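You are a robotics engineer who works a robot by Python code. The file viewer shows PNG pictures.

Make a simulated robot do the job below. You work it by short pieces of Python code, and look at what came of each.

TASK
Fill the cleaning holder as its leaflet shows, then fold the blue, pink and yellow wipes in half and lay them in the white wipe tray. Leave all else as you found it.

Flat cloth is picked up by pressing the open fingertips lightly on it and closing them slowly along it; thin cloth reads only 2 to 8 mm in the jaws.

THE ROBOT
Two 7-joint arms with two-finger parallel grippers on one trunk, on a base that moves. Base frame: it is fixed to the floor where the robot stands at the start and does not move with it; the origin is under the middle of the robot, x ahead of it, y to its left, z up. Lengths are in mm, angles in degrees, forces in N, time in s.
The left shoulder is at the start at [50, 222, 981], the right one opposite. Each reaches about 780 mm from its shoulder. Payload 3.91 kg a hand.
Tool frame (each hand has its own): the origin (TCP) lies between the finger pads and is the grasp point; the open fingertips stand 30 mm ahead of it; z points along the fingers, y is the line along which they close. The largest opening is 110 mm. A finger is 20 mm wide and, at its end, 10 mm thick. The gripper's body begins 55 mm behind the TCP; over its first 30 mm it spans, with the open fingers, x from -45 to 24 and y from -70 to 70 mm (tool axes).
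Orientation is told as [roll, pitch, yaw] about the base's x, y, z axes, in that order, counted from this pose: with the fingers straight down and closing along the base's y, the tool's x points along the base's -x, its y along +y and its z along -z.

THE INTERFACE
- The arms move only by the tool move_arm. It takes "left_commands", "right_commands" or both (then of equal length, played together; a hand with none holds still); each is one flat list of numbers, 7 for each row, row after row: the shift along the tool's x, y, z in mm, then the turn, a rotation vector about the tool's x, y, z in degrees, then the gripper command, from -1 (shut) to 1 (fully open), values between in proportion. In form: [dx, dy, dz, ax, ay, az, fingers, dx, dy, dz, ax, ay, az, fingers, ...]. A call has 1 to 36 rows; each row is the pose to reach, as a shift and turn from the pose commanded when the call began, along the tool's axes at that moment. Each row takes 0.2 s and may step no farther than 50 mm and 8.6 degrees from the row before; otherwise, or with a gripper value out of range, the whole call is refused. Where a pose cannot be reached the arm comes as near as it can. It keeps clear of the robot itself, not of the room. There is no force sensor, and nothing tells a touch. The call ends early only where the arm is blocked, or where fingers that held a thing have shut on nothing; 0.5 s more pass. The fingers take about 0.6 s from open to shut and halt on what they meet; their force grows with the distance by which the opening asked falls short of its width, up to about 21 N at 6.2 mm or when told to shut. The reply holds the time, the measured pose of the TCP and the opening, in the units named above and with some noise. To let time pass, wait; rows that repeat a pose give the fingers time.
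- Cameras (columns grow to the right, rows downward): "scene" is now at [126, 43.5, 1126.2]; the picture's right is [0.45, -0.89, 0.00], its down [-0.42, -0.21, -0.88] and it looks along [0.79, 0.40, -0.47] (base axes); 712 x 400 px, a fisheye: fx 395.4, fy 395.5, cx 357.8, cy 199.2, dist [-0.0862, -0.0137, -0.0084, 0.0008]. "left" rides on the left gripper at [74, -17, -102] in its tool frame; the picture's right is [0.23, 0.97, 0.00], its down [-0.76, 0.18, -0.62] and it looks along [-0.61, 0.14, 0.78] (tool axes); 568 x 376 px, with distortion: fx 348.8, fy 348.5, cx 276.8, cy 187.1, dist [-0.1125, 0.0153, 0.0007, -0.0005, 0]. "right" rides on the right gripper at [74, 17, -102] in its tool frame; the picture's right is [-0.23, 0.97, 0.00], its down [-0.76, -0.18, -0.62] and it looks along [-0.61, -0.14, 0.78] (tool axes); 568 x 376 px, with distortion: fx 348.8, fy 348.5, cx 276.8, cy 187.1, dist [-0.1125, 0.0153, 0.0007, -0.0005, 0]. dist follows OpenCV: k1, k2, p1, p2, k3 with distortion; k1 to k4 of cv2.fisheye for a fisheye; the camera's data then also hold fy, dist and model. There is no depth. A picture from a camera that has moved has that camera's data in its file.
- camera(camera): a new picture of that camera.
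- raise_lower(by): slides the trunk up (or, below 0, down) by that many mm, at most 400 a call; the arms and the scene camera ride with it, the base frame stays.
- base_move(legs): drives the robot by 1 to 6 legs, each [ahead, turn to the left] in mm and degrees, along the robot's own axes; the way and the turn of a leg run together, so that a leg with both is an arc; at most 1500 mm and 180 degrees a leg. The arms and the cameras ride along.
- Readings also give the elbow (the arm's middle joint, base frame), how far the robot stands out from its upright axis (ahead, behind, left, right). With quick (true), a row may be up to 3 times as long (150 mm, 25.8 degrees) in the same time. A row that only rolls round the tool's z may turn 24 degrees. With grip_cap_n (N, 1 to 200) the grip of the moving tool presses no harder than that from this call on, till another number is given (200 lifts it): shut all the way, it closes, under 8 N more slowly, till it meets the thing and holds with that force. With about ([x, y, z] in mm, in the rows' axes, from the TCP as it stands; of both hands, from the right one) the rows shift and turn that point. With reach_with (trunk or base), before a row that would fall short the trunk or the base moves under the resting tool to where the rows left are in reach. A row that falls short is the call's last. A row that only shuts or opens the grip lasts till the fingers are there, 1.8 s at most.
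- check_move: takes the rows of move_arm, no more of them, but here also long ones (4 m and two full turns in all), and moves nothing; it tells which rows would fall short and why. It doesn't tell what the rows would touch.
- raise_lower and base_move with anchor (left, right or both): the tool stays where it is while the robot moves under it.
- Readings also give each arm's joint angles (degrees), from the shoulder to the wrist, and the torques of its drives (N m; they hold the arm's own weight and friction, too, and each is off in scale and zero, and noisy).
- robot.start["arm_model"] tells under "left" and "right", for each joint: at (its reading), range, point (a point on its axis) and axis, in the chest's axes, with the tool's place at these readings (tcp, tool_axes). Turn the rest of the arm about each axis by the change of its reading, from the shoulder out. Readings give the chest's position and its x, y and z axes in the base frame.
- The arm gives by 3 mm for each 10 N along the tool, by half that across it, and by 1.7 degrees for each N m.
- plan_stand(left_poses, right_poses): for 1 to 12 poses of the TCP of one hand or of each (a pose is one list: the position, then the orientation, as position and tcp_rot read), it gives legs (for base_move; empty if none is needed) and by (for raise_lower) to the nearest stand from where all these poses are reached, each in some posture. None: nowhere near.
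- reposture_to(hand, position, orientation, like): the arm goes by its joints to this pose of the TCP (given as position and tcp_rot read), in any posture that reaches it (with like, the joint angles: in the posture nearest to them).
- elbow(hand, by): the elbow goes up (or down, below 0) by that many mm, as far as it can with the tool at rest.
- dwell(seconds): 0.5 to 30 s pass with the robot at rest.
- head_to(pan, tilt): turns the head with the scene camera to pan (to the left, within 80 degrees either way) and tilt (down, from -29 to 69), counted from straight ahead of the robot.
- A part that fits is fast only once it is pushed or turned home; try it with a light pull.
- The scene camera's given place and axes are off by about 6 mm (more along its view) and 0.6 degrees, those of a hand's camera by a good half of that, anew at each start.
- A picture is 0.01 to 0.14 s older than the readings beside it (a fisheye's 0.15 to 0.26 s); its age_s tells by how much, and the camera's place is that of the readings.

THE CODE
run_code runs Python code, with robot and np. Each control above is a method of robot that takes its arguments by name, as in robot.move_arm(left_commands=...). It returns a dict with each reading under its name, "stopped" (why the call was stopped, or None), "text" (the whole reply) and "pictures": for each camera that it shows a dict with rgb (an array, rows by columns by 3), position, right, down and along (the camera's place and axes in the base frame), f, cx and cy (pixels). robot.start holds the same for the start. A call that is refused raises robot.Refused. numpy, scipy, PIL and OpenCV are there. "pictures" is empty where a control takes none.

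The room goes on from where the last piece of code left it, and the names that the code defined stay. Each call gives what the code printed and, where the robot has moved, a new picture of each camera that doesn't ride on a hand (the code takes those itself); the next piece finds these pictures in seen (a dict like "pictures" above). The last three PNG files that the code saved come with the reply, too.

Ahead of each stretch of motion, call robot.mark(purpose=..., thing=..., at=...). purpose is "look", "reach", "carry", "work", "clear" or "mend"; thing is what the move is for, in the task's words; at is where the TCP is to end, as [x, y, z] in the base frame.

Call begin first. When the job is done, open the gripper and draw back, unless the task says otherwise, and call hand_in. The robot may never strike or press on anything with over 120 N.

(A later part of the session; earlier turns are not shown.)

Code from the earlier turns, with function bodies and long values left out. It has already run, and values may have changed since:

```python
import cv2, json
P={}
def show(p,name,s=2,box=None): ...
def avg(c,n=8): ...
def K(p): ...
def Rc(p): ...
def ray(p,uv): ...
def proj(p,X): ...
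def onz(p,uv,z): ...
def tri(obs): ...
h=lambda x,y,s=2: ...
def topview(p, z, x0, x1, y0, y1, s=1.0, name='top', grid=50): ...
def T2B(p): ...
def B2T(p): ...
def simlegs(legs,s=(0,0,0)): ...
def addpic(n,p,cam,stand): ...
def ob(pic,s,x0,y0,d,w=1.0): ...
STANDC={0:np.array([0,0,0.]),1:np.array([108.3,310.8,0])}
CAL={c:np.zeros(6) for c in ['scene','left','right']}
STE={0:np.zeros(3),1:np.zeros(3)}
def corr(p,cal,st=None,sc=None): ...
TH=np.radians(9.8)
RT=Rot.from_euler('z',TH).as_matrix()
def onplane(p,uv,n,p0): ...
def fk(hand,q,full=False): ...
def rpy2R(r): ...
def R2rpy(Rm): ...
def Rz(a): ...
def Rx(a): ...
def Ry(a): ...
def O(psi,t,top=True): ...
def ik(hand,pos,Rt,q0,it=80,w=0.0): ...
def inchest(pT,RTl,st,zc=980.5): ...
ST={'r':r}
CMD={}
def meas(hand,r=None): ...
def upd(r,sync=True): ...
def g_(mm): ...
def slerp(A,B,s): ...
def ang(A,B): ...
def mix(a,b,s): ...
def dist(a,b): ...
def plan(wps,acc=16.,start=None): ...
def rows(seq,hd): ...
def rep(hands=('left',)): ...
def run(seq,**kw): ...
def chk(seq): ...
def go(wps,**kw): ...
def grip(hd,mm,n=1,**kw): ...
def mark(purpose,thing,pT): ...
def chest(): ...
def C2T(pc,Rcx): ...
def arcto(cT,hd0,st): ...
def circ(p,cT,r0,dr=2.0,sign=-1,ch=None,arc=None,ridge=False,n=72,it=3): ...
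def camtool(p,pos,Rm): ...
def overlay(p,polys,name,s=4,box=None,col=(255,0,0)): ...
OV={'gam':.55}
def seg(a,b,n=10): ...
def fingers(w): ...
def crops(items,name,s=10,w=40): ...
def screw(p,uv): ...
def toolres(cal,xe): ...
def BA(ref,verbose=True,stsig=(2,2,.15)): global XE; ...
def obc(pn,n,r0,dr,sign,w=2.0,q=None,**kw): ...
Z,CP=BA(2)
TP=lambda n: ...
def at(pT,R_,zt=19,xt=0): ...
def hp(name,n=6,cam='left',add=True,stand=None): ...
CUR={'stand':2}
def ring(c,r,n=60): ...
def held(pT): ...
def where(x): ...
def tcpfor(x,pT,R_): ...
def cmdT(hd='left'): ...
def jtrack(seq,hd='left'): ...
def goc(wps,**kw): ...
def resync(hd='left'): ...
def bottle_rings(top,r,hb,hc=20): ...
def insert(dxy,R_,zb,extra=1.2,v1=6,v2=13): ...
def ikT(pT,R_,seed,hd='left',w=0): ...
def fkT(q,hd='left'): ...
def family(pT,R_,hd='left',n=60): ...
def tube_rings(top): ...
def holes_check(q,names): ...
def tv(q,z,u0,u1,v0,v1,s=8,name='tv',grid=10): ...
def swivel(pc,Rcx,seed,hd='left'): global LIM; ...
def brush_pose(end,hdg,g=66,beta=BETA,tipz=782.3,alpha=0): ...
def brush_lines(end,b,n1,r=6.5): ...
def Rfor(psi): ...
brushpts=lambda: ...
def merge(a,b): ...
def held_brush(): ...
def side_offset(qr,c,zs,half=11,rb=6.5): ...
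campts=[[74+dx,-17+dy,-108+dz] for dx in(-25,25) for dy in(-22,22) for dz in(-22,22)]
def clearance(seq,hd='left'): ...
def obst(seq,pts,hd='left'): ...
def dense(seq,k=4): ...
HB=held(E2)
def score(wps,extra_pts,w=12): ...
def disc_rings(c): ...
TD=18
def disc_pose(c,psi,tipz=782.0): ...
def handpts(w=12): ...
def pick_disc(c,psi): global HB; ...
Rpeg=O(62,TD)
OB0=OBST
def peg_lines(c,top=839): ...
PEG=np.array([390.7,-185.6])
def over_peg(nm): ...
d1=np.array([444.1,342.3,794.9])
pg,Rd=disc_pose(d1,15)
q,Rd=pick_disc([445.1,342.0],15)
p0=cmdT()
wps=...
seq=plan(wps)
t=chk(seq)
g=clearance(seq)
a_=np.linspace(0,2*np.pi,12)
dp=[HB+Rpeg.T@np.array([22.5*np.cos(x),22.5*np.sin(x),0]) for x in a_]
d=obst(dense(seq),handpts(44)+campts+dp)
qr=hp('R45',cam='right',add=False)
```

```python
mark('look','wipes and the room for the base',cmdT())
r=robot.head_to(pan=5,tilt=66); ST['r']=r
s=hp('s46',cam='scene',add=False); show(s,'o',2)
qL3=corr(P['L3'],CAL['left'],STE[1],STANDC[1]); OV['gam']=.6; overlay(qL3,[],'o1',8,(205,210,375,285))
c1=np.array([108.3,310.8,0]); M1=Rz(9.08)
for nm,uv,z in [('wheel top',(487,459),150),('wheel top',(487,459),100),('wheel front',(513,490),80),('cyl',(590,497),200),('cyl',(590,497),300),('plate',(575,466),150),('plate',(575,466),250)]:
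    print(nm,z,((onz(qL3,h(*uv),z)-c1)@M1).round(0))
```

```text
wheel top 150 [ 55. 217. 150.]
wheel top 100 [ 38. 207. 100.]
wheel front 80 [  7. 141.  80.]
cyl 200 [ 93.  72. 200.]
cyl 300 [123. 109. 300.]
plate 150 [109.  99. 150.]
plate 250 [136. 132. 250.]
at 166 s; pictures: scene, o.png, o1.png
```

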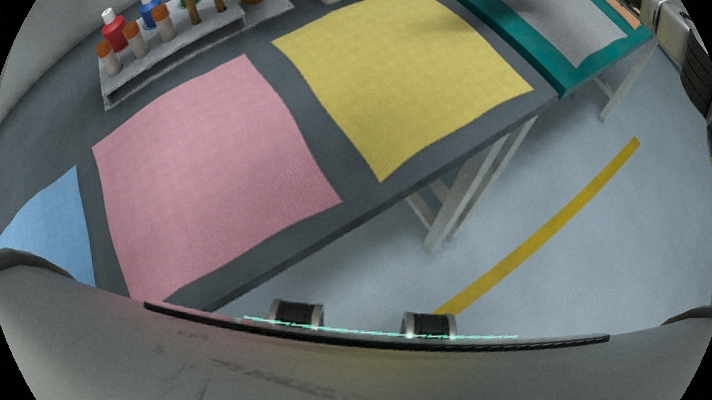

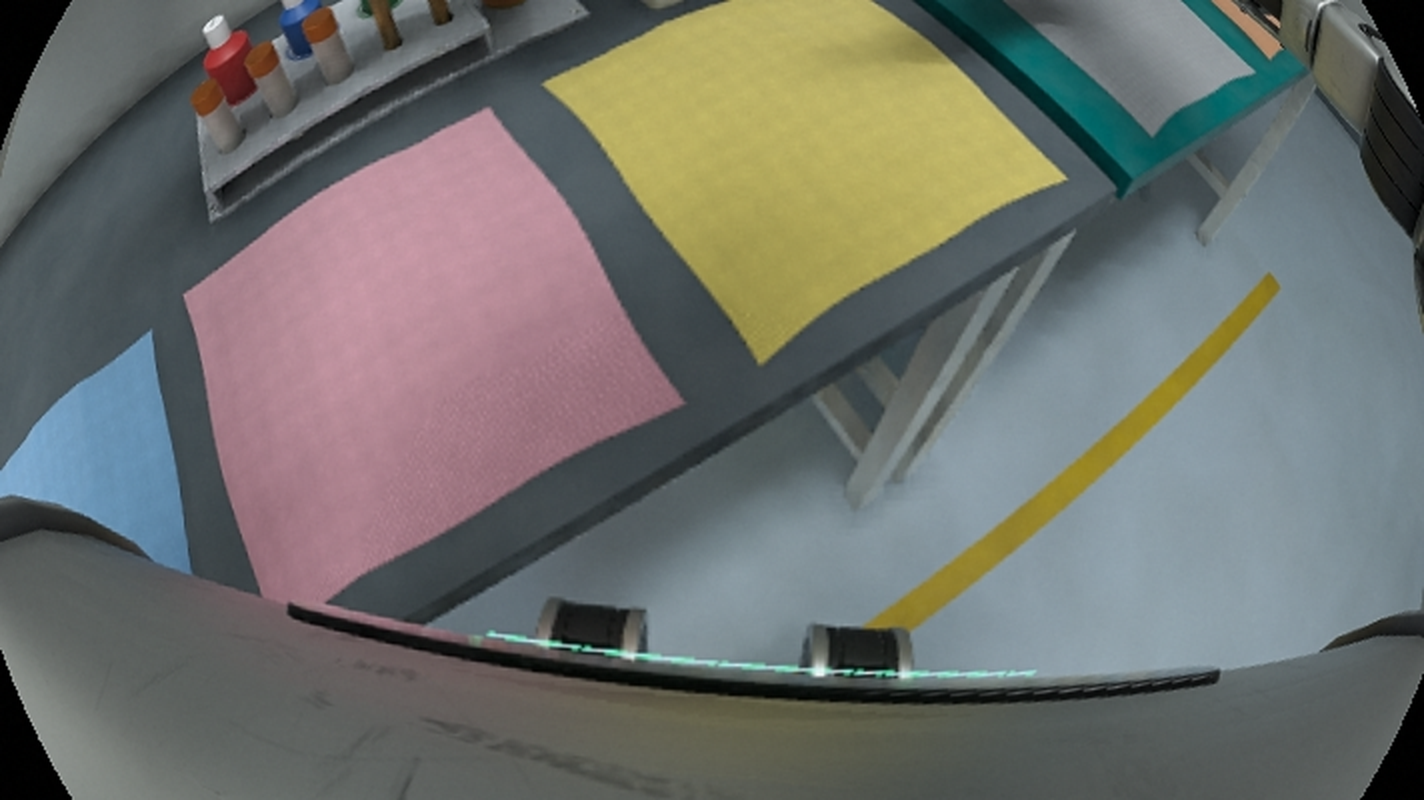

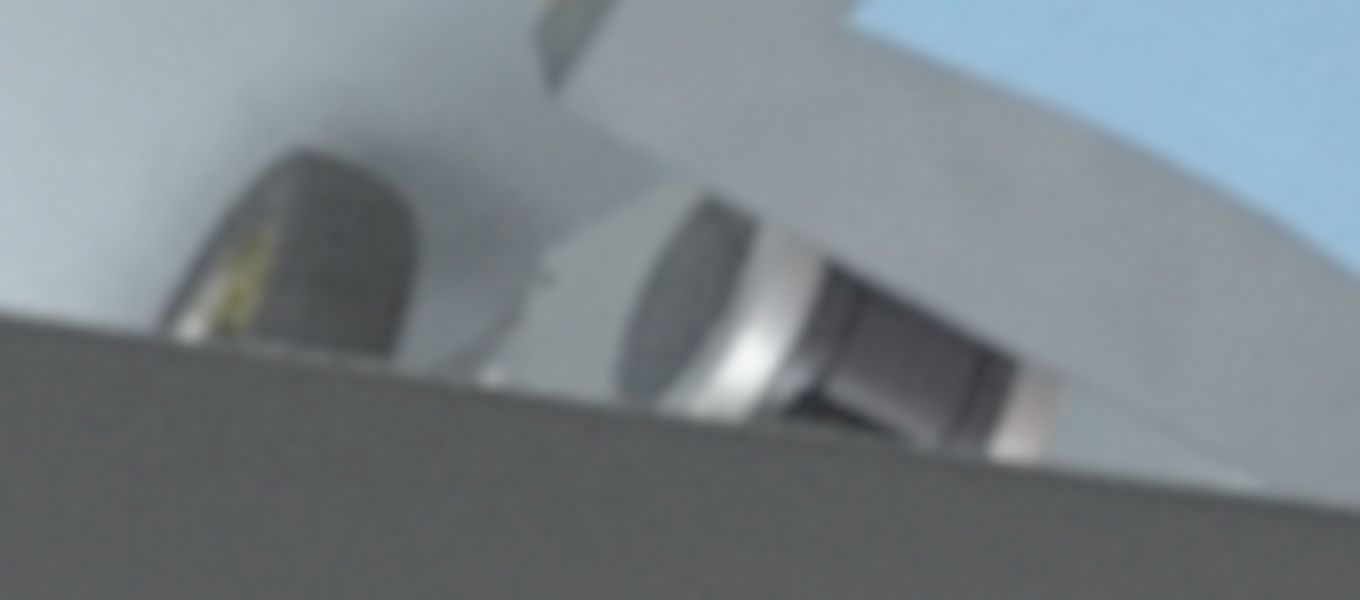

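```python
def torobot(q,c,M):
    q=dict(q); q['position']=(q['position']-np.array([c[0],c[1],0]))@M; q['right'],q['down'],q['along']=Rc(q)@M; return q
c,M=chest(); a=torobot(CP['s46'],c,M); b=torobot(qL3,c1,M1)
print('knee',tri([(a,h(548,625)),(b,np.array(h(735,330,8))+[205,210])]))
for z in(350,400,450): print(z,onz(a,h(548,600),z),onz(a,h(910,630),z))
print('leg foot',B2T(onz(CP['s46'],h(858,508),0)),B2T(onz(CP['s46'],h(846,490),0)),B2T(onz(CP['s46'],h(880,495),0)),'other',B2T(onz(CP['s46'],h(900,482),0)))
print('table edge',B2T(onz(CP['s46'],h(700,440),781.5)),B2T(onz(CP['s46'],h(1115,192),781.5)),B2T(onz(CP['s46'],h(420,618),781.5)))
print('green table corner',B2T(onz(CP['s46'],h(1130,180),781.5)))
tv(CP['s46'],782,-20,320,-480,200,2,'tv1',50)
tv(corr(P['L3'],CAL['left'],STE[1],STANDC[1]),782,-20,320,130,460,2.5,'tv2',50)
tv(CP['s45'],824,250,640,-520,-200,2.5,'tv3',50)
```

```text
knee (array([171.08, 158.9 , 456.12]), [[-1.7, 1.9], [2.1, -1.0]])
350 [212.19 183.15 350.  ] [ 213.09 -187.48  350.  ]
400 [205.3  171.86 400.  ] [ 206.14 -175.19  400.  ]
450 [198.4  160.57 450.  ] [ 199.19 -162.9   450.  ]
leg foot [  36.61 -408.65    0.  ] [  70.26 -409.94    0.  ] [  34.05 -449.56    0.  ] other [  33.   -488.75    0.  ]
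table edge [   1.41 -115.97  781.5 ] [  -1.46 -439.72  781.5 ] [ -4.38  46.28 781.5 ]
green table corner [   0.07 -461.99  781.5 ]
at 166 s; pictures: tv1.png, tv2.png, tv3.png
```

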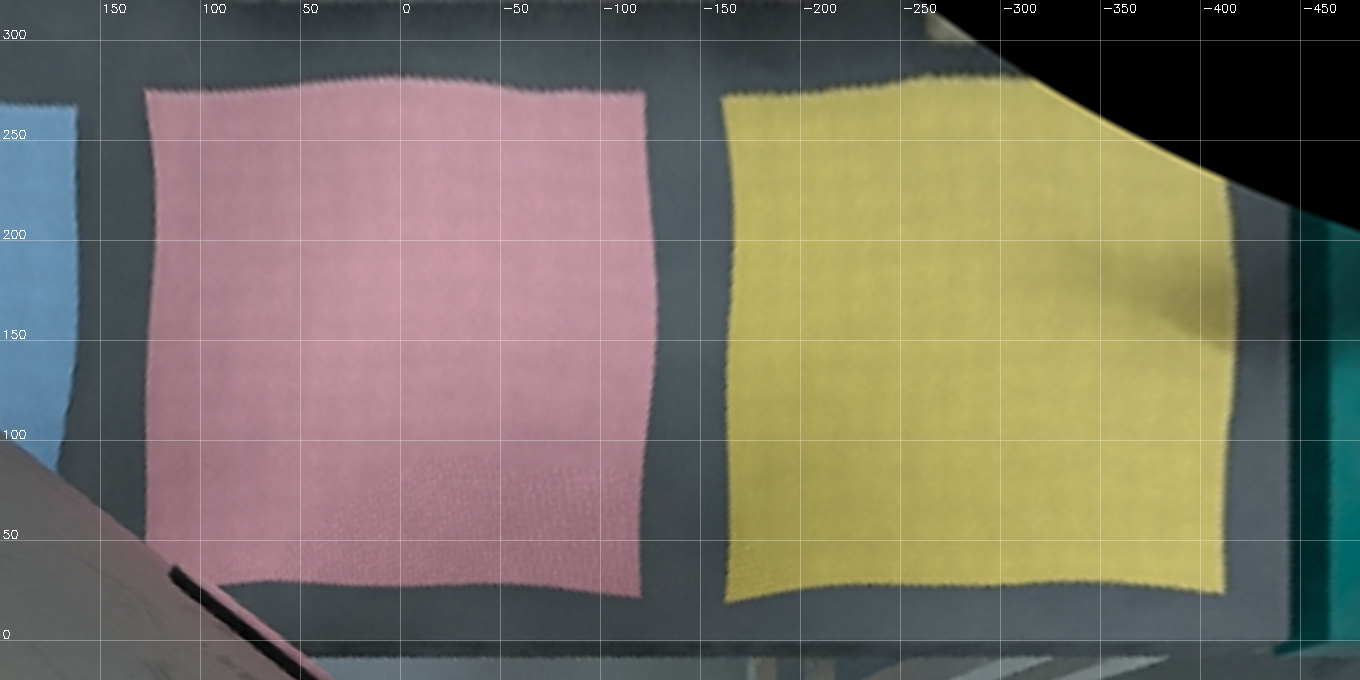

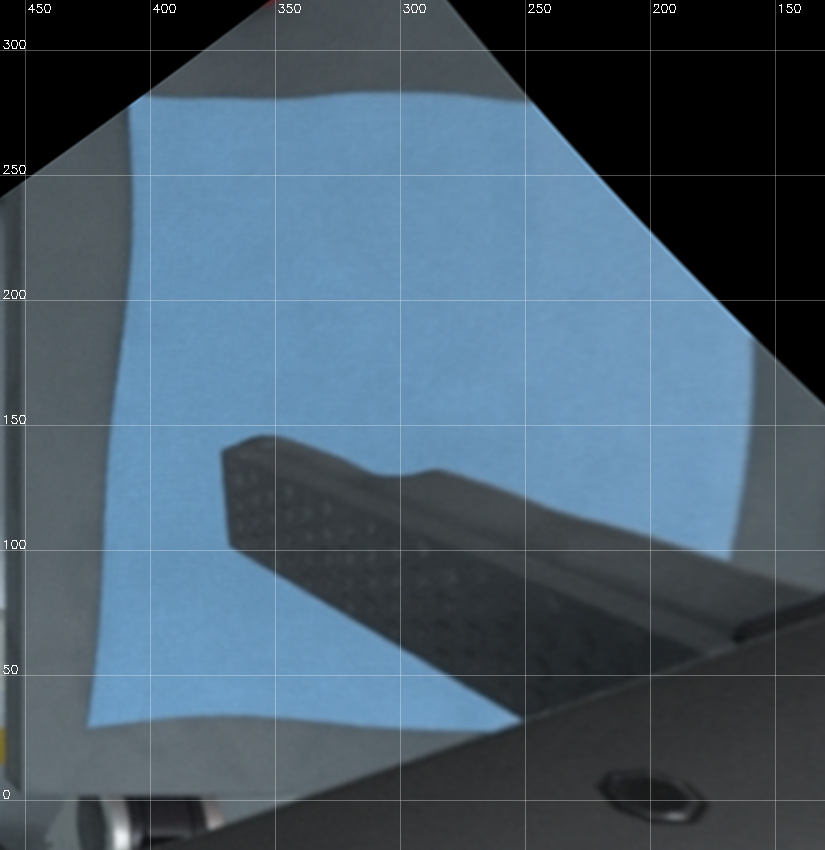

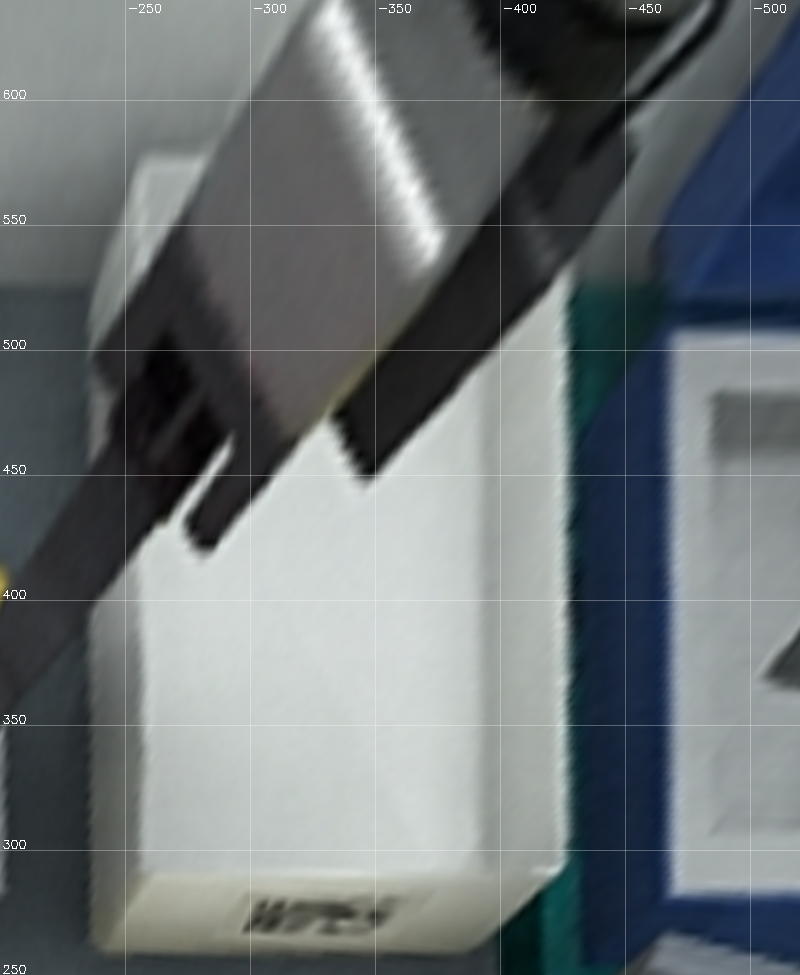

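```python
q7=corr(P['L7'],CAL['left'])
tv(q7,824,330,560,-330,-220,4,'tv1',10)
tv(corr(P['s5'],CAL['scene']),824,260,620,-470,-220,3,'tv2',20)
tv(CP['s13'],785,260,620,-470,-220,3,'tv3',20)
def HO(hdg,lam,gam):
    """x along the fold line (heading hdg), fingers leaning lam along it and gam to its right"""
    return Rz(hdg)@Rx(-gam)@O(0,lam)
print(HO(0,20,30)[:,2])
def wd(tip,R_,st,hd,zc=1038):
    w=np.array(tip)-220*R_[:,2]; sh=np.array([st[0],st[1],zc])+Rz(st[2])@np.array([50,222.2*(1 if hd=='left' else -1),0]); return np.linalg.norm(w-sh)
best=[]
for vc in range(-260,-100,20):
  for ph in range(-40,-15,3):
    st_=(-198,vc,ph); lam={}
    for hd,u in(('left',540),('right',330)):
        for l in range(0,45):
            if max(wd([u,-405,895],HO(0,l,30),st_,hd),wd([u,-296,792],HO(0,l,30),st_,hd))<572: break
        lam[hd]=l
    best.append((max(lam.values()),sum(lam.values()),vc,ph,lam))
for b in sorted(best,key=lambda b:b[:2])[:12]: print(b)
```

```text
[ 0.34 -0.47 -0.81]
(21, 41, -180, -34, {'left': 20, 'right': 21})
(21, 42, -220, -28, {'left': 21, 'right': 21})
(21, 42, -200, -31, {'left': 21, 'right': 21})
(22, 42, -160, -37, {'left': 20, 'right': 22})
(22, 43, -240, -25, {'left': 22, 'right': 21})
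(23, 41, -220, -31, {'left': 18, 'right': 23})
(23, 42, -140, -40, {'left': 19, 'right': 23})
(23, 44, -140, -37, {'left': 23, 'right': 21})
(23, 45, -120, -40, {'left': 23, 'right': 22})
(24, 40, -180, -37, {'left': 16, 'right': 24})
(24, 41, -200, -34, {'left': 17, 'right': 24})
(24, 43, -240, -28, {'left': 19, 'right': 24})
at 166 s; pictures: tv1.png, tv2.png, tv3.png
```

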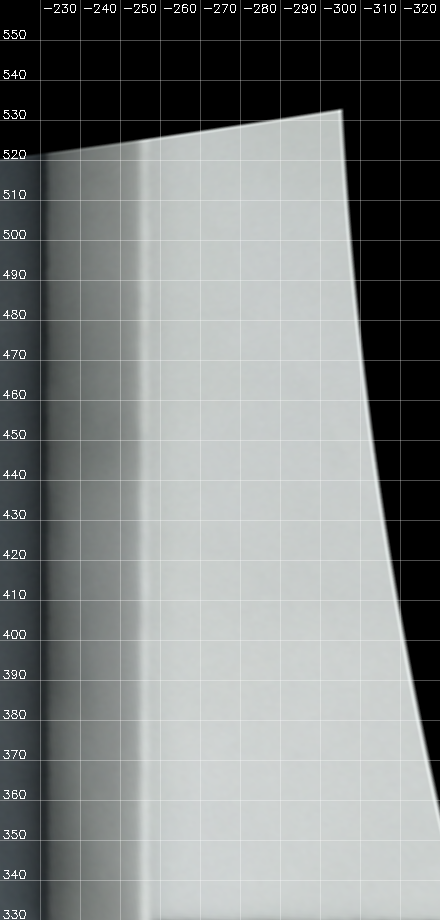

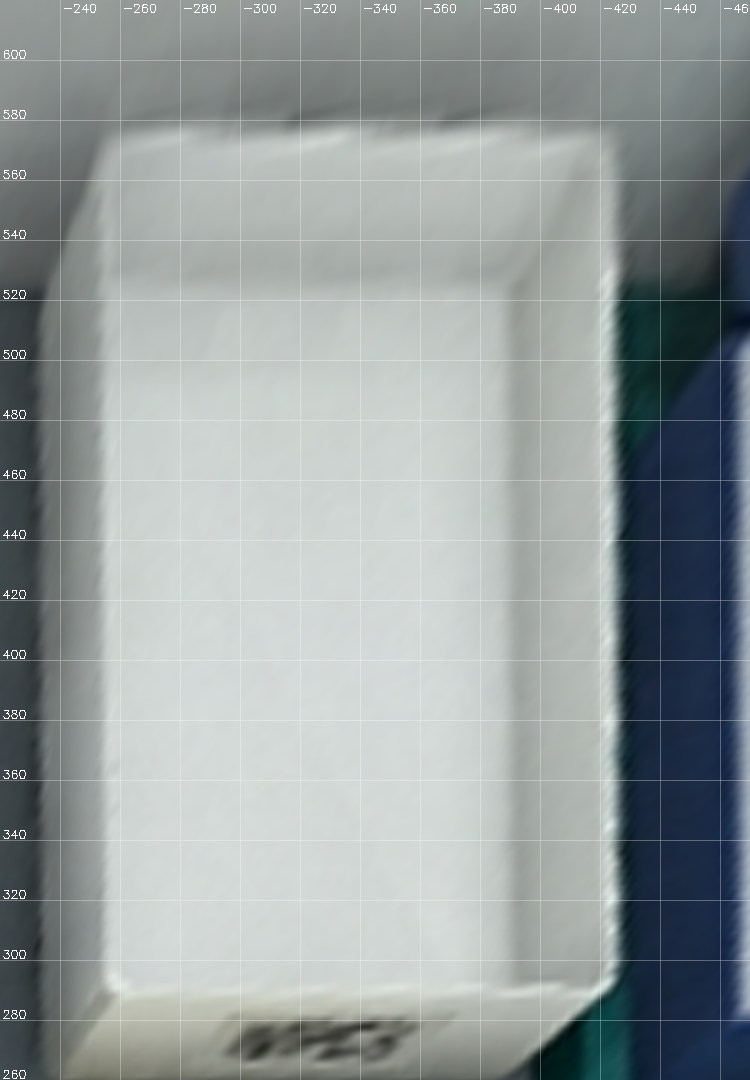

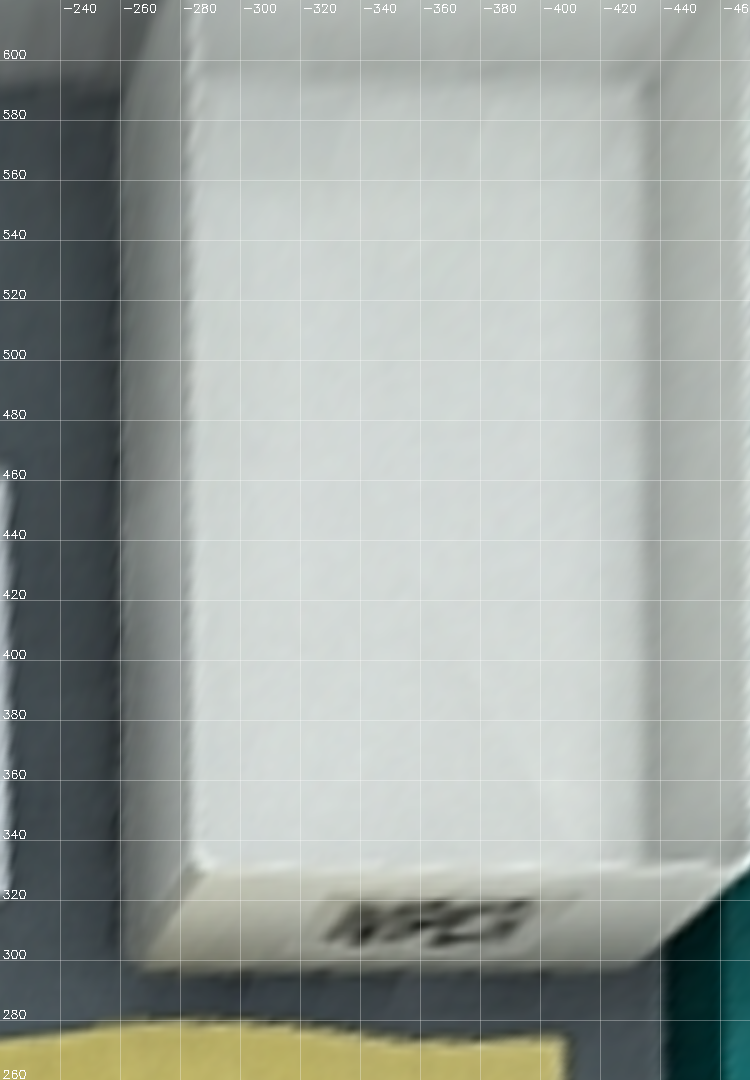

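```python
def tcp_from_tip(tip,R_): return np.array(tip,float)-30*R_[:,2]
def ikS(hd,tip,R_,st_,seed,zc=1038,w=0):
    pc,Rcx=inchest(tcp_from_tip(tip,R_),R_,st_,zc); q,e,pts=ik(hd,pc,Rcx,seed,w=w)
    return q,e,pts@Rz(st_[2]).T+[st_[0],st_[1],zc]
def segd(a,b,c,d):
    s=np.linspace(0,1,12)[:,None]; return np.linalg.norm((a+(b-a)*s)[:,None]-(c+(d-c)*s)[None],axis=2).min()
def both(nm,c,hdg,lam,gam,st_,half=103,lamR=None):
    b=np.array([np.cos(np.radians(hdg)),np.sin(np.radians(hdg)),0]); R_=HO(hdg,lam,gam); RR_=HO(hdg,lam if lamR is None else lamR,gam); c=np.array(c,float)
    ql,el,pl=ikS('left',c+half*b,R_,st_,[100,40,-105,70,-95,80,70]); qr_,er,pr=ikS('right',c-half*b,RR_,st_,[100,40,-105,70,-80,80,-10])
    print(nm,'L',ql.round(0),round(el,1),'R',qr_.round(0),round(er,1),'elbows',pl[3].round(0),pr[3].round(0),'forearm gap',round(segd(pl[3],pl[5],pr[3],pr[5])))
sT=(-198,-205,-31)
both('lay0',[440,-415,895],0,24,30,sT); both('lay1',[440,-304,792],0,24,33,sT); both('enter',[330,-400,935],0,24,30,sT)
both('blue here',[148,293,781],87,8,0,(-201,12,25)); both('blue up',[120,250,935],87,8,0,(-201,12,25))
both('blue T',[148,293,781],87,10,0,(-198,-205,32))
for ph in(0,10,20): both('pink',[150,3,781],90,8,0,(-198,-205,ph))
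for ph in(-31,-15): both('yellow u',[150,-288,781],0,8,0,(-198,-205,ph)); both('yellow v',[150,-288,781],90,8,0,(-198,-205,ph))
```

```text
lay0 L [ 94.  21. -91.  39. -88.  55.  55.] 0.0 R [ 107.  -15. -108.   59. -103.   80.   39.] 0.0 elbows [ 248. -112. 1055.] [  14. -478. 1112.] forearm gap 145
lay1 L [ 83.  44. -94.  62. -88.  40.  55.] 0.0 R [  78.  -22.  -93.   43. -139.   91.   40.] 126.3 elbows [ 253.    7. 1010.] [  23. -445.  983.] forearm gap 205
enter L [102.  37. -96.  82. -99.  60.  87.] 0.0 R [ 117.   -2. -103.   93.  -99.   89.   57.] 0.0 elbows [ 253.  -26. 1090.] [ -25. -530. 1169.] forearm gap 196
blue here L [  96.   39. -105.   95.  -94.   82.  119.] 0.0 R [  97.   17. -105.  105.  -90.   69.   26.] 0.0 elbows [-101.  492. 1058.] [ 228. -107. 1069.] forearm gap 206
blue up L [112.  38. -97. 102. -78.  98. 124.] 0.0 R [115.  24. -92. 114. -70.  81.  27.] 0.0 elbows [-114.  484. 1130.] [ 213. -154. 1154.] forearm gap 206
blue T L [  91.   31. -104.   49.  -90.   78.   74.] 0.0 R [  91.  -16. -102.   49.  -83.   72.    9.] 0.0 elbows [-119.  265. 1040.] [ 148. -134. 1038.] forearm gap 191
pink L [ 100.   71. -110.  125.  -98.   86.  144.] 0.0 R [  95.    1. -102.   96.  -87.   70.    4.] 0.0 elbows [ -33.  292. 1051.] [ 149. -413. 1059.] forearm gap 206
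pink L [  98.   54. -108.  116.  -96.   84.  142.] 0.0 R [  96.   13. -104.  105.  -89.   69.   12.] 0.0 elbows [ -42.  282. 1059.] [ 187. -409. 1065.] forearm gap 206
pink L [  96.   39. -105.  106.  -94.   84.  137.] 0.0 R [  97.   24. -106.  114.  -92.   68.   20.] 0.0 elbows [ -58.  266. 1060.] [ 222. -401. 1069.] forearm gap 206
yellow u L [  97.   41. -106.  111.  -97.   79.  102.] 0.0 R [  99.    2. -104.  122.  -98.   74.   91.] 0.0 elbows [ 255.   -8. 1061.] [ -11. -564. 1078.] forearm gap 206
yellow v L [ 86.  54. -96. 135. -94.  93. 171.] 109.2 R [  93.   15. -101.   96.  -82.   73.  -42.] 0.0 elbows [ 241.   57. 1024.] [ -50. -623. 1052.] forearm gap 206
yellow u L [  95.   18. -103.   95.  -95.   78.   92.] 0.0 R [  99.   15. -106.  133. -101.   76.  105.] 0.0 elbows [ 206.   -6. 1057.] [  58. -562. 1078.] forearm gap 204
yellow v L [  98.   31. -106.  121.  -88.   84.  171.] 78.5 R [  96.   37. -104.  112.  -86.   71.  -31.] 0.0 elbows [ 198.   61. 1069.] [  -9. -655. 1058.] forearm gap 206
at 166 s; pictures: none, as the robot has not moved
```

```python
def okpose(hd,tip,R_,st_):
    if wd(tip,R_,st_,hd)>573: return False
    if hd=='left': return True
    w=np.array(tip)-220*R_[:,2]; wc,_=inchest(w,R_,st_,1038); d=wc-[50,-222.2,0]; D=np.linalg.norm(d)
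    off=np.degrees(np.arccos(min(1,(298**2+D**2-289**2)/(2*298*D))))
    return np.degrees(np.arcsin(d[1]/D))-off*.95-3.8<9
for gam1 in(30,20):
  best=[]
  for vc in range(-260,-60,15):
    for ph in range(-42,-9,3):
        st_=(-198,vc,ph); lam={}
        for hd,u in(('left',543),('right',337)):
            for l in range(0,60):
                if okpose(hd,[u,-413,895],HO(0,l,gam1),st_) and okpose(hd,[u,-304,792],HO(0,l,gam1),st_): break
            lam[hd]=l
        best.append((max(lam.values()),sum(lam.values()),vc,ph,lam))
  print(gam1)
  for b in sorted(best,key=lambda b:b[:2])[:6]: print(b)
```

```text
30
(41, 80, -215, -18, {'left': 41, 'right': 39})
(41, 80, -200, -21, {'left': 39, 'right': 41})
(41, 81, -155, -27, {'left': 40, 'right': 41})
(41, 82, -260, -12, {'left': 41, 'right': 41})
(42, 81, -170, -24, {'left': 42, 'right': 39})
(43, 80, -230, -15, {'left': 43, 'right': 37})
20
(40, 80, -245, -18, {'left': 40, 'right': 40})
(41, 80, -200, -24, {'left': 41, 'right': 39})
(42, 80, -260, -15, {'left': 42, 'right': 38})
(42, 81, -185, -27, {'left': 39, 'right': 42})
(43, 80, -215, -21, {'left': 43, 'right': 37})
(43, 81, -230, -21, {'left': 38, 'right': 43})
at 166 s; pictures: none, as the robot has not moved
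```

```python
def curstand():
    c,M=chest(); cT=B2T(c); return (cT[0],cT[1],np.degrees(np.arctan2(M[1,0],M[0,0])-TH))
def pair(c,hdg,lam,gam,half,op=None,lamR=None,dz=(0,0)):
    b=np.array([np.cos(np.radians(hdg)),np.sin(np.radians(hdg)),0]); c=np.array(c,float); RL=HO(hdg,lam,gam); RR_=HO(hdg,lam if lamR is None else lamR,gam)
    return dict(left=(tcp_from_tip(c+half*b+[0,0,dz[0]],RL),RL,op),right=(tcp_from_tip(c-half*b+[0,0,dz[1]],RR_),RR_,op))
def restand(w,sfrom,sto):
    """the poses w, given for stand sfrom, as they lie when the robot is at stand sto"""
    M=Rz(sto[2]-sfrom[2]); out=dict(w)
    for hd in('left','right'):
        p_,R_,o_=w[hd]; out[hd]=(M@(p_-[sfrom[0],sfrom[1],0])+[sto[0],sto[1],0],M@R_,o_)
    return out
def armgap(seq):
    pts=np.array(handpts(40)+campts+[[0,0,-150],[0,0,-190]],float); ptsR=pts*[1,-1,1]
    return round(min(np.linalg.norm((s['left'][0]+pts@s['left'][1].T)[:,None]-(s['right'][0]+ptsR@s['right'][1].T)[None],axis=2).min() for s in seq))
OBST=OB0+[(390.5,-185.5,23,828)]
s0=curstand(); sB=(s0[0],s0[1],22.)
hov=pair([105,235,925],86.7,10,0,105.6,44); w=restand(hov,sB,s0)
print(w['left'][0],w['right'][0])
seq=plan([w]); t=chk(seq); print(armgap(seq)); d=obst(dense(seq),handpts(52)+campts); g=clearance(seq)
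sweep=[]
for a_ in np.linspace(s0[2],sB[2],25):
    ww=restand(hov,sB,(s0[0],s0[1],a_)); sweep.append({hd:(T2B(ww[hd][0]),RT@ww[hd][1],0) for hd in('left','right')})
d2=obst(sweep,handpts(44)+campts); g2=clearance(sweep)
for hd in('left','right'): print([q_.round(0).tolist() for q_,e in jtrack(seq,hd)[::5]],jtrack(seq,hd)[-1])
```

```text
[234.49 -96.65 954.54] [  45.71 -191.34  954.54]
13 rows: every row is in reach
64
nearest (52.9, 11, (354.2, -123.3)) zmin 888
gaps {'wrist': 169, 'flange': 164, 'cam': 110, 'bodyA': 189, 'bodyB': 194}
nearest (76.6, 2, (354.2, -83.5)) zmin 923
gaps {'wrist': 136, 'flange': 133, 'cam': 103, 'bodyA': 142, 'bodyB': 178}
[[109.0, 23.0, -107.0, 81.0, -81.0, 99.0, 147.0], [112.0, 32.0, -104.0, 96.0, -80.0, 98.0, 141.0], [115.0, 41.0, -101.0, 108.0, -78.0, 97.0, 132.0]] (array([ 115.29,   42.46, -100.45,  110.26,  -77.91,   96.69,  130.35]), np.float64(1.2720228188134287e-05))
[[86.0, 27.0, -101.0, 50.0, -4.0, 75.0, -99.0], [120.0, 37.0, -125.0, 101.0, -23.0, 38.0, -57.0], [155.0, 9.0, -138.0, 119.0, -22.0, 37.0, -15.0]] (array([ 159.12,    3.84, -135.77,  119.02,  -20.16,   40.52,   -9.97]), np.float64(4.85733488742703e-07))
at 166 s; pictures: scene
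```

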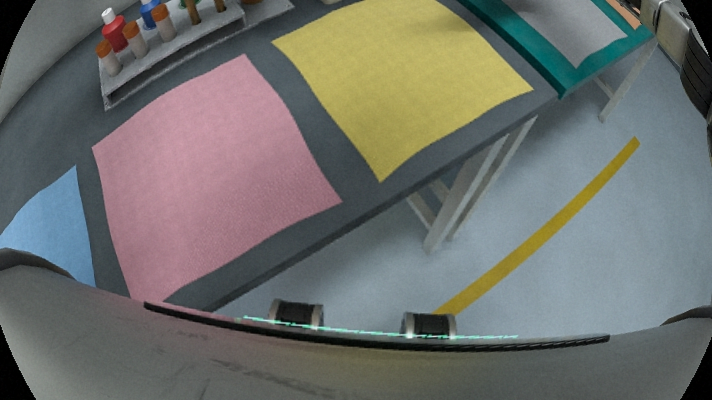

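```python
mark('reach','blue wipe',tcp_from_tip([155.5,393,781],HO(86.7,10,0)))
run(seq)
r=upd(robot.base_move(legs=[[0,float(sB[2]-s0[2])]])); print(r['stopped'],curstand()); rep(('left','right'))
r=upd(robot.head_to(pan=22,tilt=52))
STANDC[4]=np.r_[chest()[0][:2],0]; CUR['stand']=4
OV['gam']=None
s=hp('s47',cam='scene',add=False); q=hp('L47',add=False); qr=hp('R47',cam='right',add=False)
show(q,'o1',2); show(qr,'o2',2); tv(s,782.5,-20,320,120,470,2.5,'tv1',20)
```

```text
left t 168.7 T [235.  -96.9 954.7] err [ 0.5 -0.3  0.2] ang 0.06 open 42.9 q [114.9, 42.5, -100.0, 110.2, -78.2, 97.0, 130.5] elb [ 257.  172. 1133.] zc 1037.9
right t 168.7 T [  45.6 -191.5  954.2] err [-0.1 -0.2 -0.3] ang 0.11 open 45.5 q [149.2, 12.3, -126.3, 119.0, -39.7, 47.3, 6.7] elb [-202. -330. 1284.] zc 1037.9
None (np.float64(-200.83447247214156), np.float64(12.16761459655152), np.float64(21.230573737367333))
left t 171.7 T [114.9 330.7 954.4] err [0. 0. 0.] ang 0.0 open 42.9 q [114.8, 42.5, -99.9, 110.4, -78.2, 97.0, 130.6] elb [-104.  488. 1132.] zc 1037.9
right t 171.7 T [100.3 120.  954.5] err [0. 0. 0.] ang 0.0 open 45.5 q [149.2, 12.4, -126.3, 119.0, -39.6, 47.3, 6.7] elb [  94. -164. 1284.] zc 1037.9
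at 173 s; pictures: scene, o1.png, o2.png, tv1.png
```

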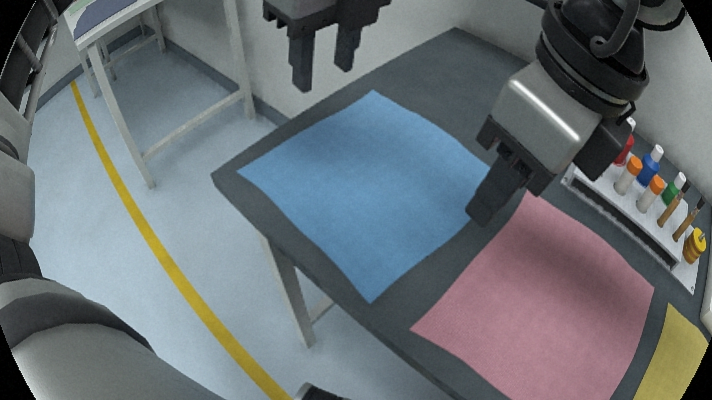

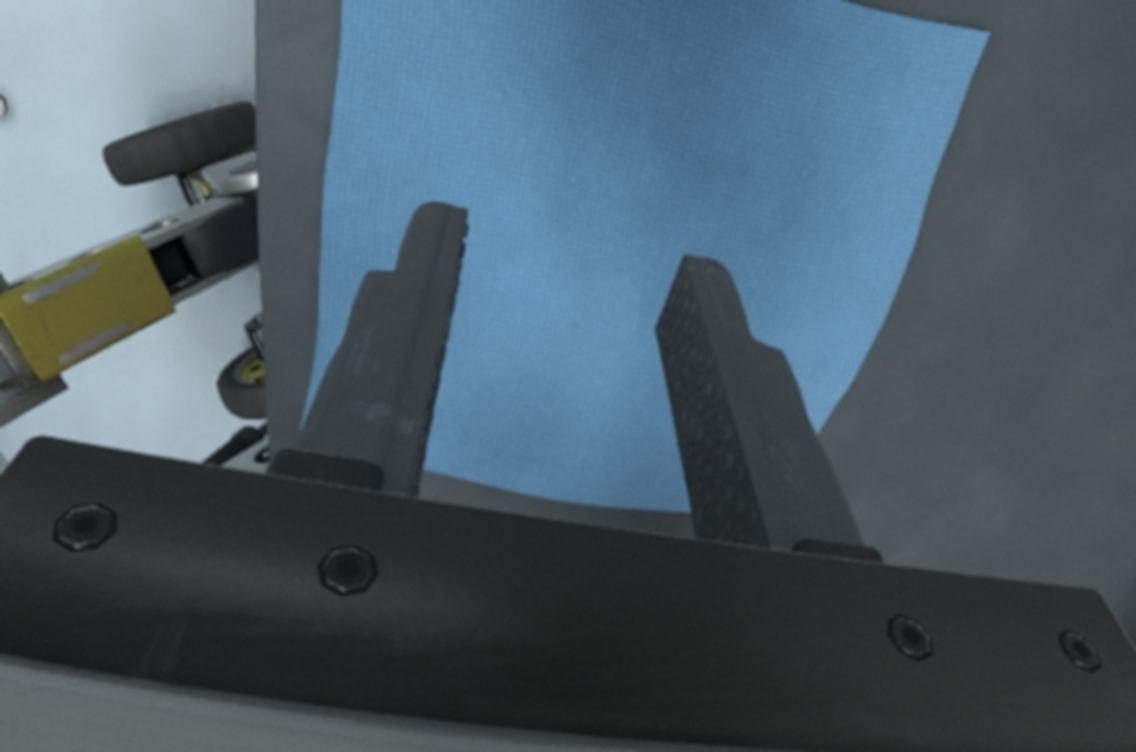

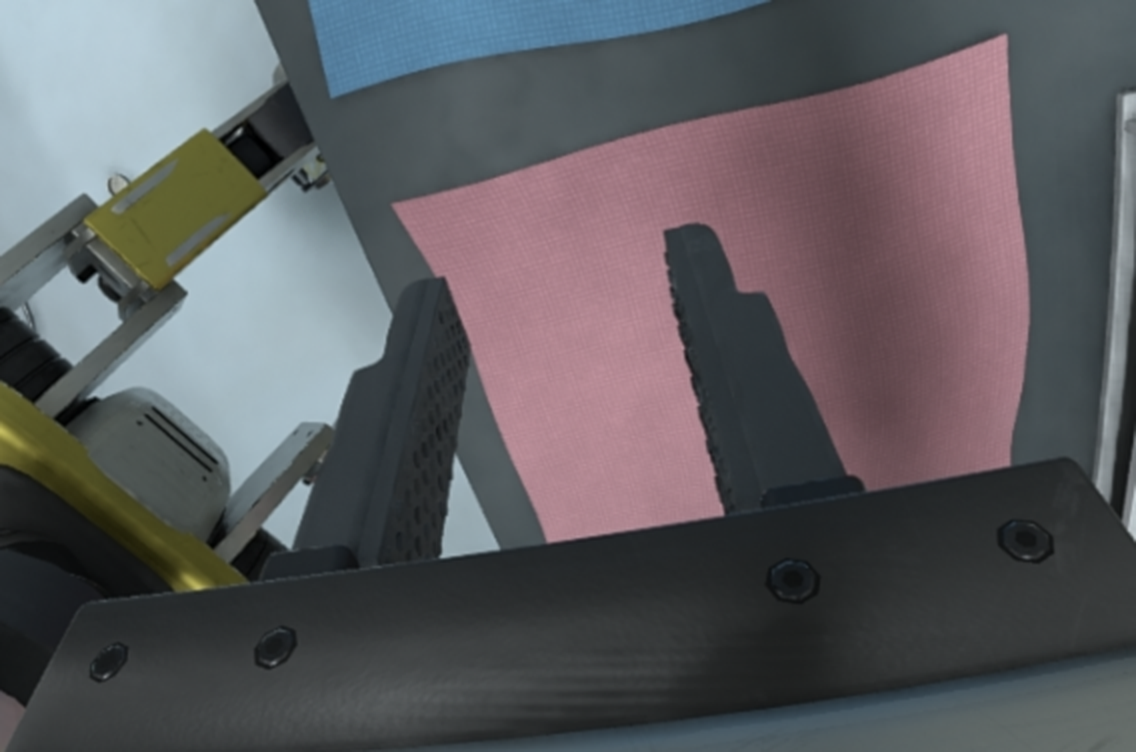

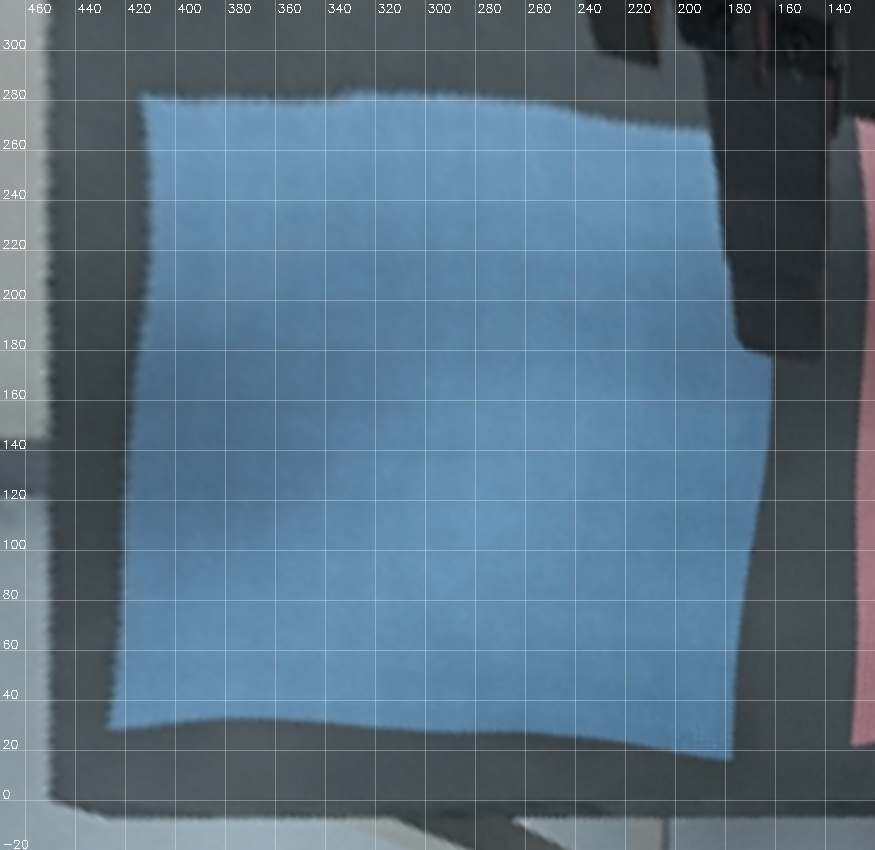

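```python
c,M=chest(); a=torobot(CP['L47'],c,M); b=torobot(CP['R47'],c,M)
for nm,ua,ub in[('cover low out',(139,237),(205,129)),('cover low in',(175,312),(265,190)),('cover up in',(42,381),(160,289)),('fork in',(66,385),(187,293))]:
    print(nm,tri([(a,h(*ua)),(b,h(*ub))]))
for z in(740,782,820): print('pelvis front at z',z,onz(b,h(229,480),z),onz(b,h(150,390),z),'fork out',onz(b,h(88,197),z))
print('wheel',onz(a,h(105,155),90),onz(a,h(250,103),90))
def outline(q,mask_fn,u0,u1,v0,v1,z=782.5,s=2):
    raw=tv(q,z,u0,u1,v0,v1,s,None,0).astype(int); m=mask_fn(raw).astype(np.uint8)
    m=cv2.morphologyEx(m,cv2.MORPH_OPEN,np.ones((3,3),np.uint8)); n,lab,stt,_=cv2.connectedComponentsWithStats(m); m=(lab==1+stt[1:,4].argmax())
    us=np.arange(u1,u0,-1/s); vs=np.arange(v1,v0,-1/s); return m,us,vs
blue=lambda r:(r[...,2]-r[...,0]>32); pink=lambda r:(r[...,0]-r[...,1]>20)&(r[...,2]>r[...,1]-8); yellow=lambda r:(r[...,0]-r[...,2]>35)&(r[...,1]-r[...,2]>30)
for nm in('s47','L47'):
    m,us,vs=outline(CP[nm],blue,0,300,140,440)
    for v in(405,395,385,340,300,260,220,195,185):
        col=us[m[:,np.abs(vs-v).argmin()]]
        if len(col): print(nm,'v',v,col.min(),col.max(),(col.min()+col.max())/2)
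    for u in(145,155):
        row=vs[m[np.abs(us-u).argmin()]]; print(nm,'u',u,row.min(),row.max())
```

```text
cover low out (array([ 90.32, 151.55, 551.16]), [[-0.5, 0.1], [0.4, -0.2]])
cover low in (array([ 95.88,  89.23, 560.05]), [[-0.2, 0.0], [0.2, -0.1]])
cover up in (array([ 16.97,  85.45, 631.71]), [[0.2, -0.0], [-0.1, 0.1]])
fork in (array([ 18.47,  71.66, 614.87]), [[-0.0, 0.0], [0.0, -0.0]])
pelvis front at z 740 [ 31.33 -31.46 740.  ] [ 44.14  39.39 740.  ] fork out [112.41 130.57 740.  ]
pelvis front at z 782 [ 73.37 -22.54 782.  ] [ 84.54  39.25 782.  ] fork out [144.08 118.76 782.  ]
pelvis front at z 820 [111.41 -14.46 820.  ] [121.1   39.12 820.  ] fork out [172.73 108.07 820.  ]
wheel [-193.01  194.5    90.  ] [ 34.59 205.2   90.  ]
s47 v 405 29.5 282.5 156.0
s47 v 395 31.0 281.0 156.0
s47 v 385 31.5 282.0 156.75
s47 v 340 31.0 281.5 156.25
s47 v 300 27.0 283.0 155.0
s47 v 260 27.0 280.5 153.75
s47 v 220 23.0 272.5 147.75
s47 v 195 18.0 270.0 144.0
s47 v 185 16.5 264.5 140.5
s47 u 145 162.5 418.0
s47 u 155 161.5 417.0
L47 v 405 203.0 282.0 242.5
L47 v 395 150.5 281.0 215.75
L47 v 385 88.5 280.5 184.5
L47 v 340 31.5 281.0 156.25
L47 v 300 28.0 283.0 155.5
L47 v 260 27.0 280.0 153.5
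L47 v 220 23.5 272.5 148.0
L47 v 195 19.0 205.0 112.0
L47 v 185 78.5 209.0 143.75
L47 u 145 161.0 394.0
L47 u 155 160.5 395.5
at 173 s; pictures: none, as the robot has not moved
```

```python
def pairLR(pl,pr,z,lam,op=None,gam=0):
    pl=np.array(pl,float); pr=np.array(pr,float); d=pl-pr
    return pair([*(pl+pr)/2,z],np.degrees(np.arctan2(d[1],d[0])),lam,gam,np.linalg.norm(d)/2,op)
PL,PR=[156,398],[142.8,187.5]
wps=[dict(**pairLR(PL,PR,815,10,42),b=14),dict(**pairLR(PL,PR,792,10,42),b=3,v=14),dict(**pairLR(PL,PR,782.5,10,42),v=5)]
seq=plan(wps); t=chk(seq); print(armgap(seq))
if 'every row' in t:
    run(seq); r=ST['r']; print(r['left_joint torques'],r['right_joint torques'])
    q=hp('L48',add=False); qr=hp('R48',cam='right',add=False); show(q,'o1',2); show(qr,'o2',2)
```

```text
9 rows: every row is in reach
64
left t 175.8 T [155.5 392.3 812.6] err [-0.2 -0.5  0.6] ang 0.2 open 40.3 q [99.2, 43.2, -109.5, 99.6, -94.2, 81.0, 121.8] elb [ -91.  497. 1068.] zc 1037.7
right t 175.8 T [142.6 182.7 812.7] err [0.1 0.4 0.7] ang 0.32 open 40.3 q [128.2, -5.6, -138.1, 104.1, -49.5, 30.7, 8.3] elb [ 136.  -50. 1208.] zc 1037.7
[11.93, 0.28, 5.24, 0.41, -0.24, 0.27, -0.09] [12.44, 3.54, 1.81, -2.12, -0.17, -0.14, 0.05]
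at 176 s; pictures: scene, o1.png, o2.png
```

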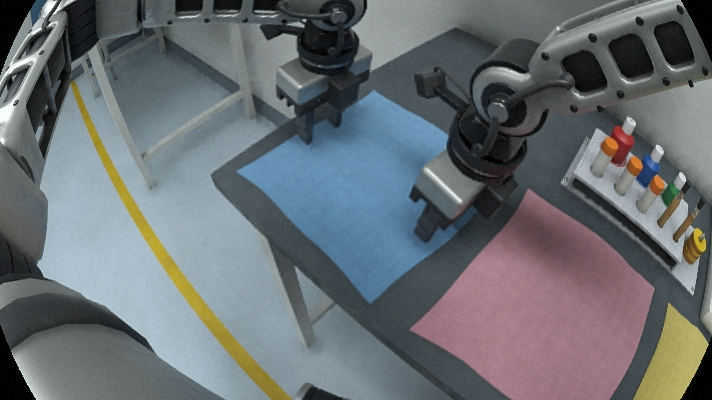

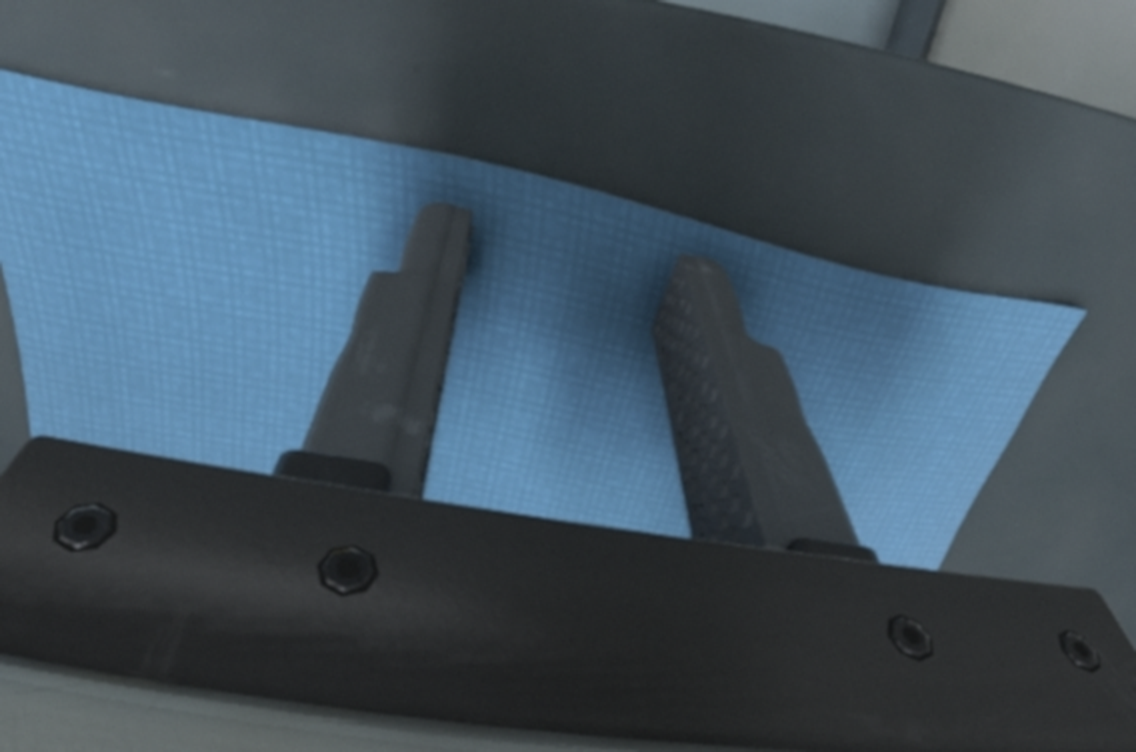

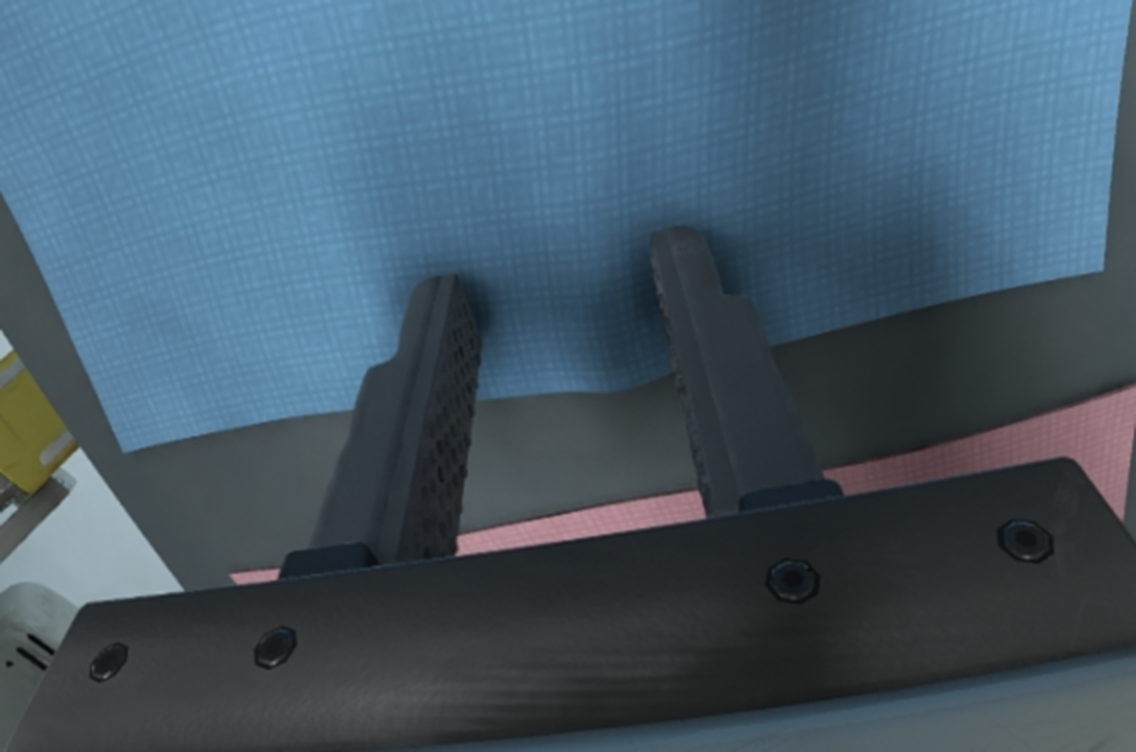

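```python
def pinch(dz=-.8):
    seq=[{hd:(CMD[hd][0]+[0,0,dz],CMD[hd][1],g_(o)) for hd in('left','right')} for o in(37,33,29,25,21,17,13,7,0,0)]
    return run(seq)
mark('work','blue wipe',cmdT())
pinch()
q=hp('L49',add=False); qr=hp('R49',cam='right',add=False); show(q,'o1',2); show(qr,'o2',2)
```

```text
left t 179.8 T [155.8 392.2 812.5] err [ 0.1 -0.6  1.3] ang 0.25 open 2.3 q [99.2, 43.2, -109.5, 99.6, -94.3, 80.9, 121.8] elb [ -91.  497. 1068.] zc 1037.7
right t 179.8 T [143.2 182.5 812.7] err [0.7 0.2 1.5] ang 0.36 open 2.3 q [128.3, -5.7, -138.2, 104.1, -49.6, 30.7, 8.5] elb [ 135.  -49. 1209.] zc 1037.7
at 180 s; pictures: scene, o1.png, o2.png
```

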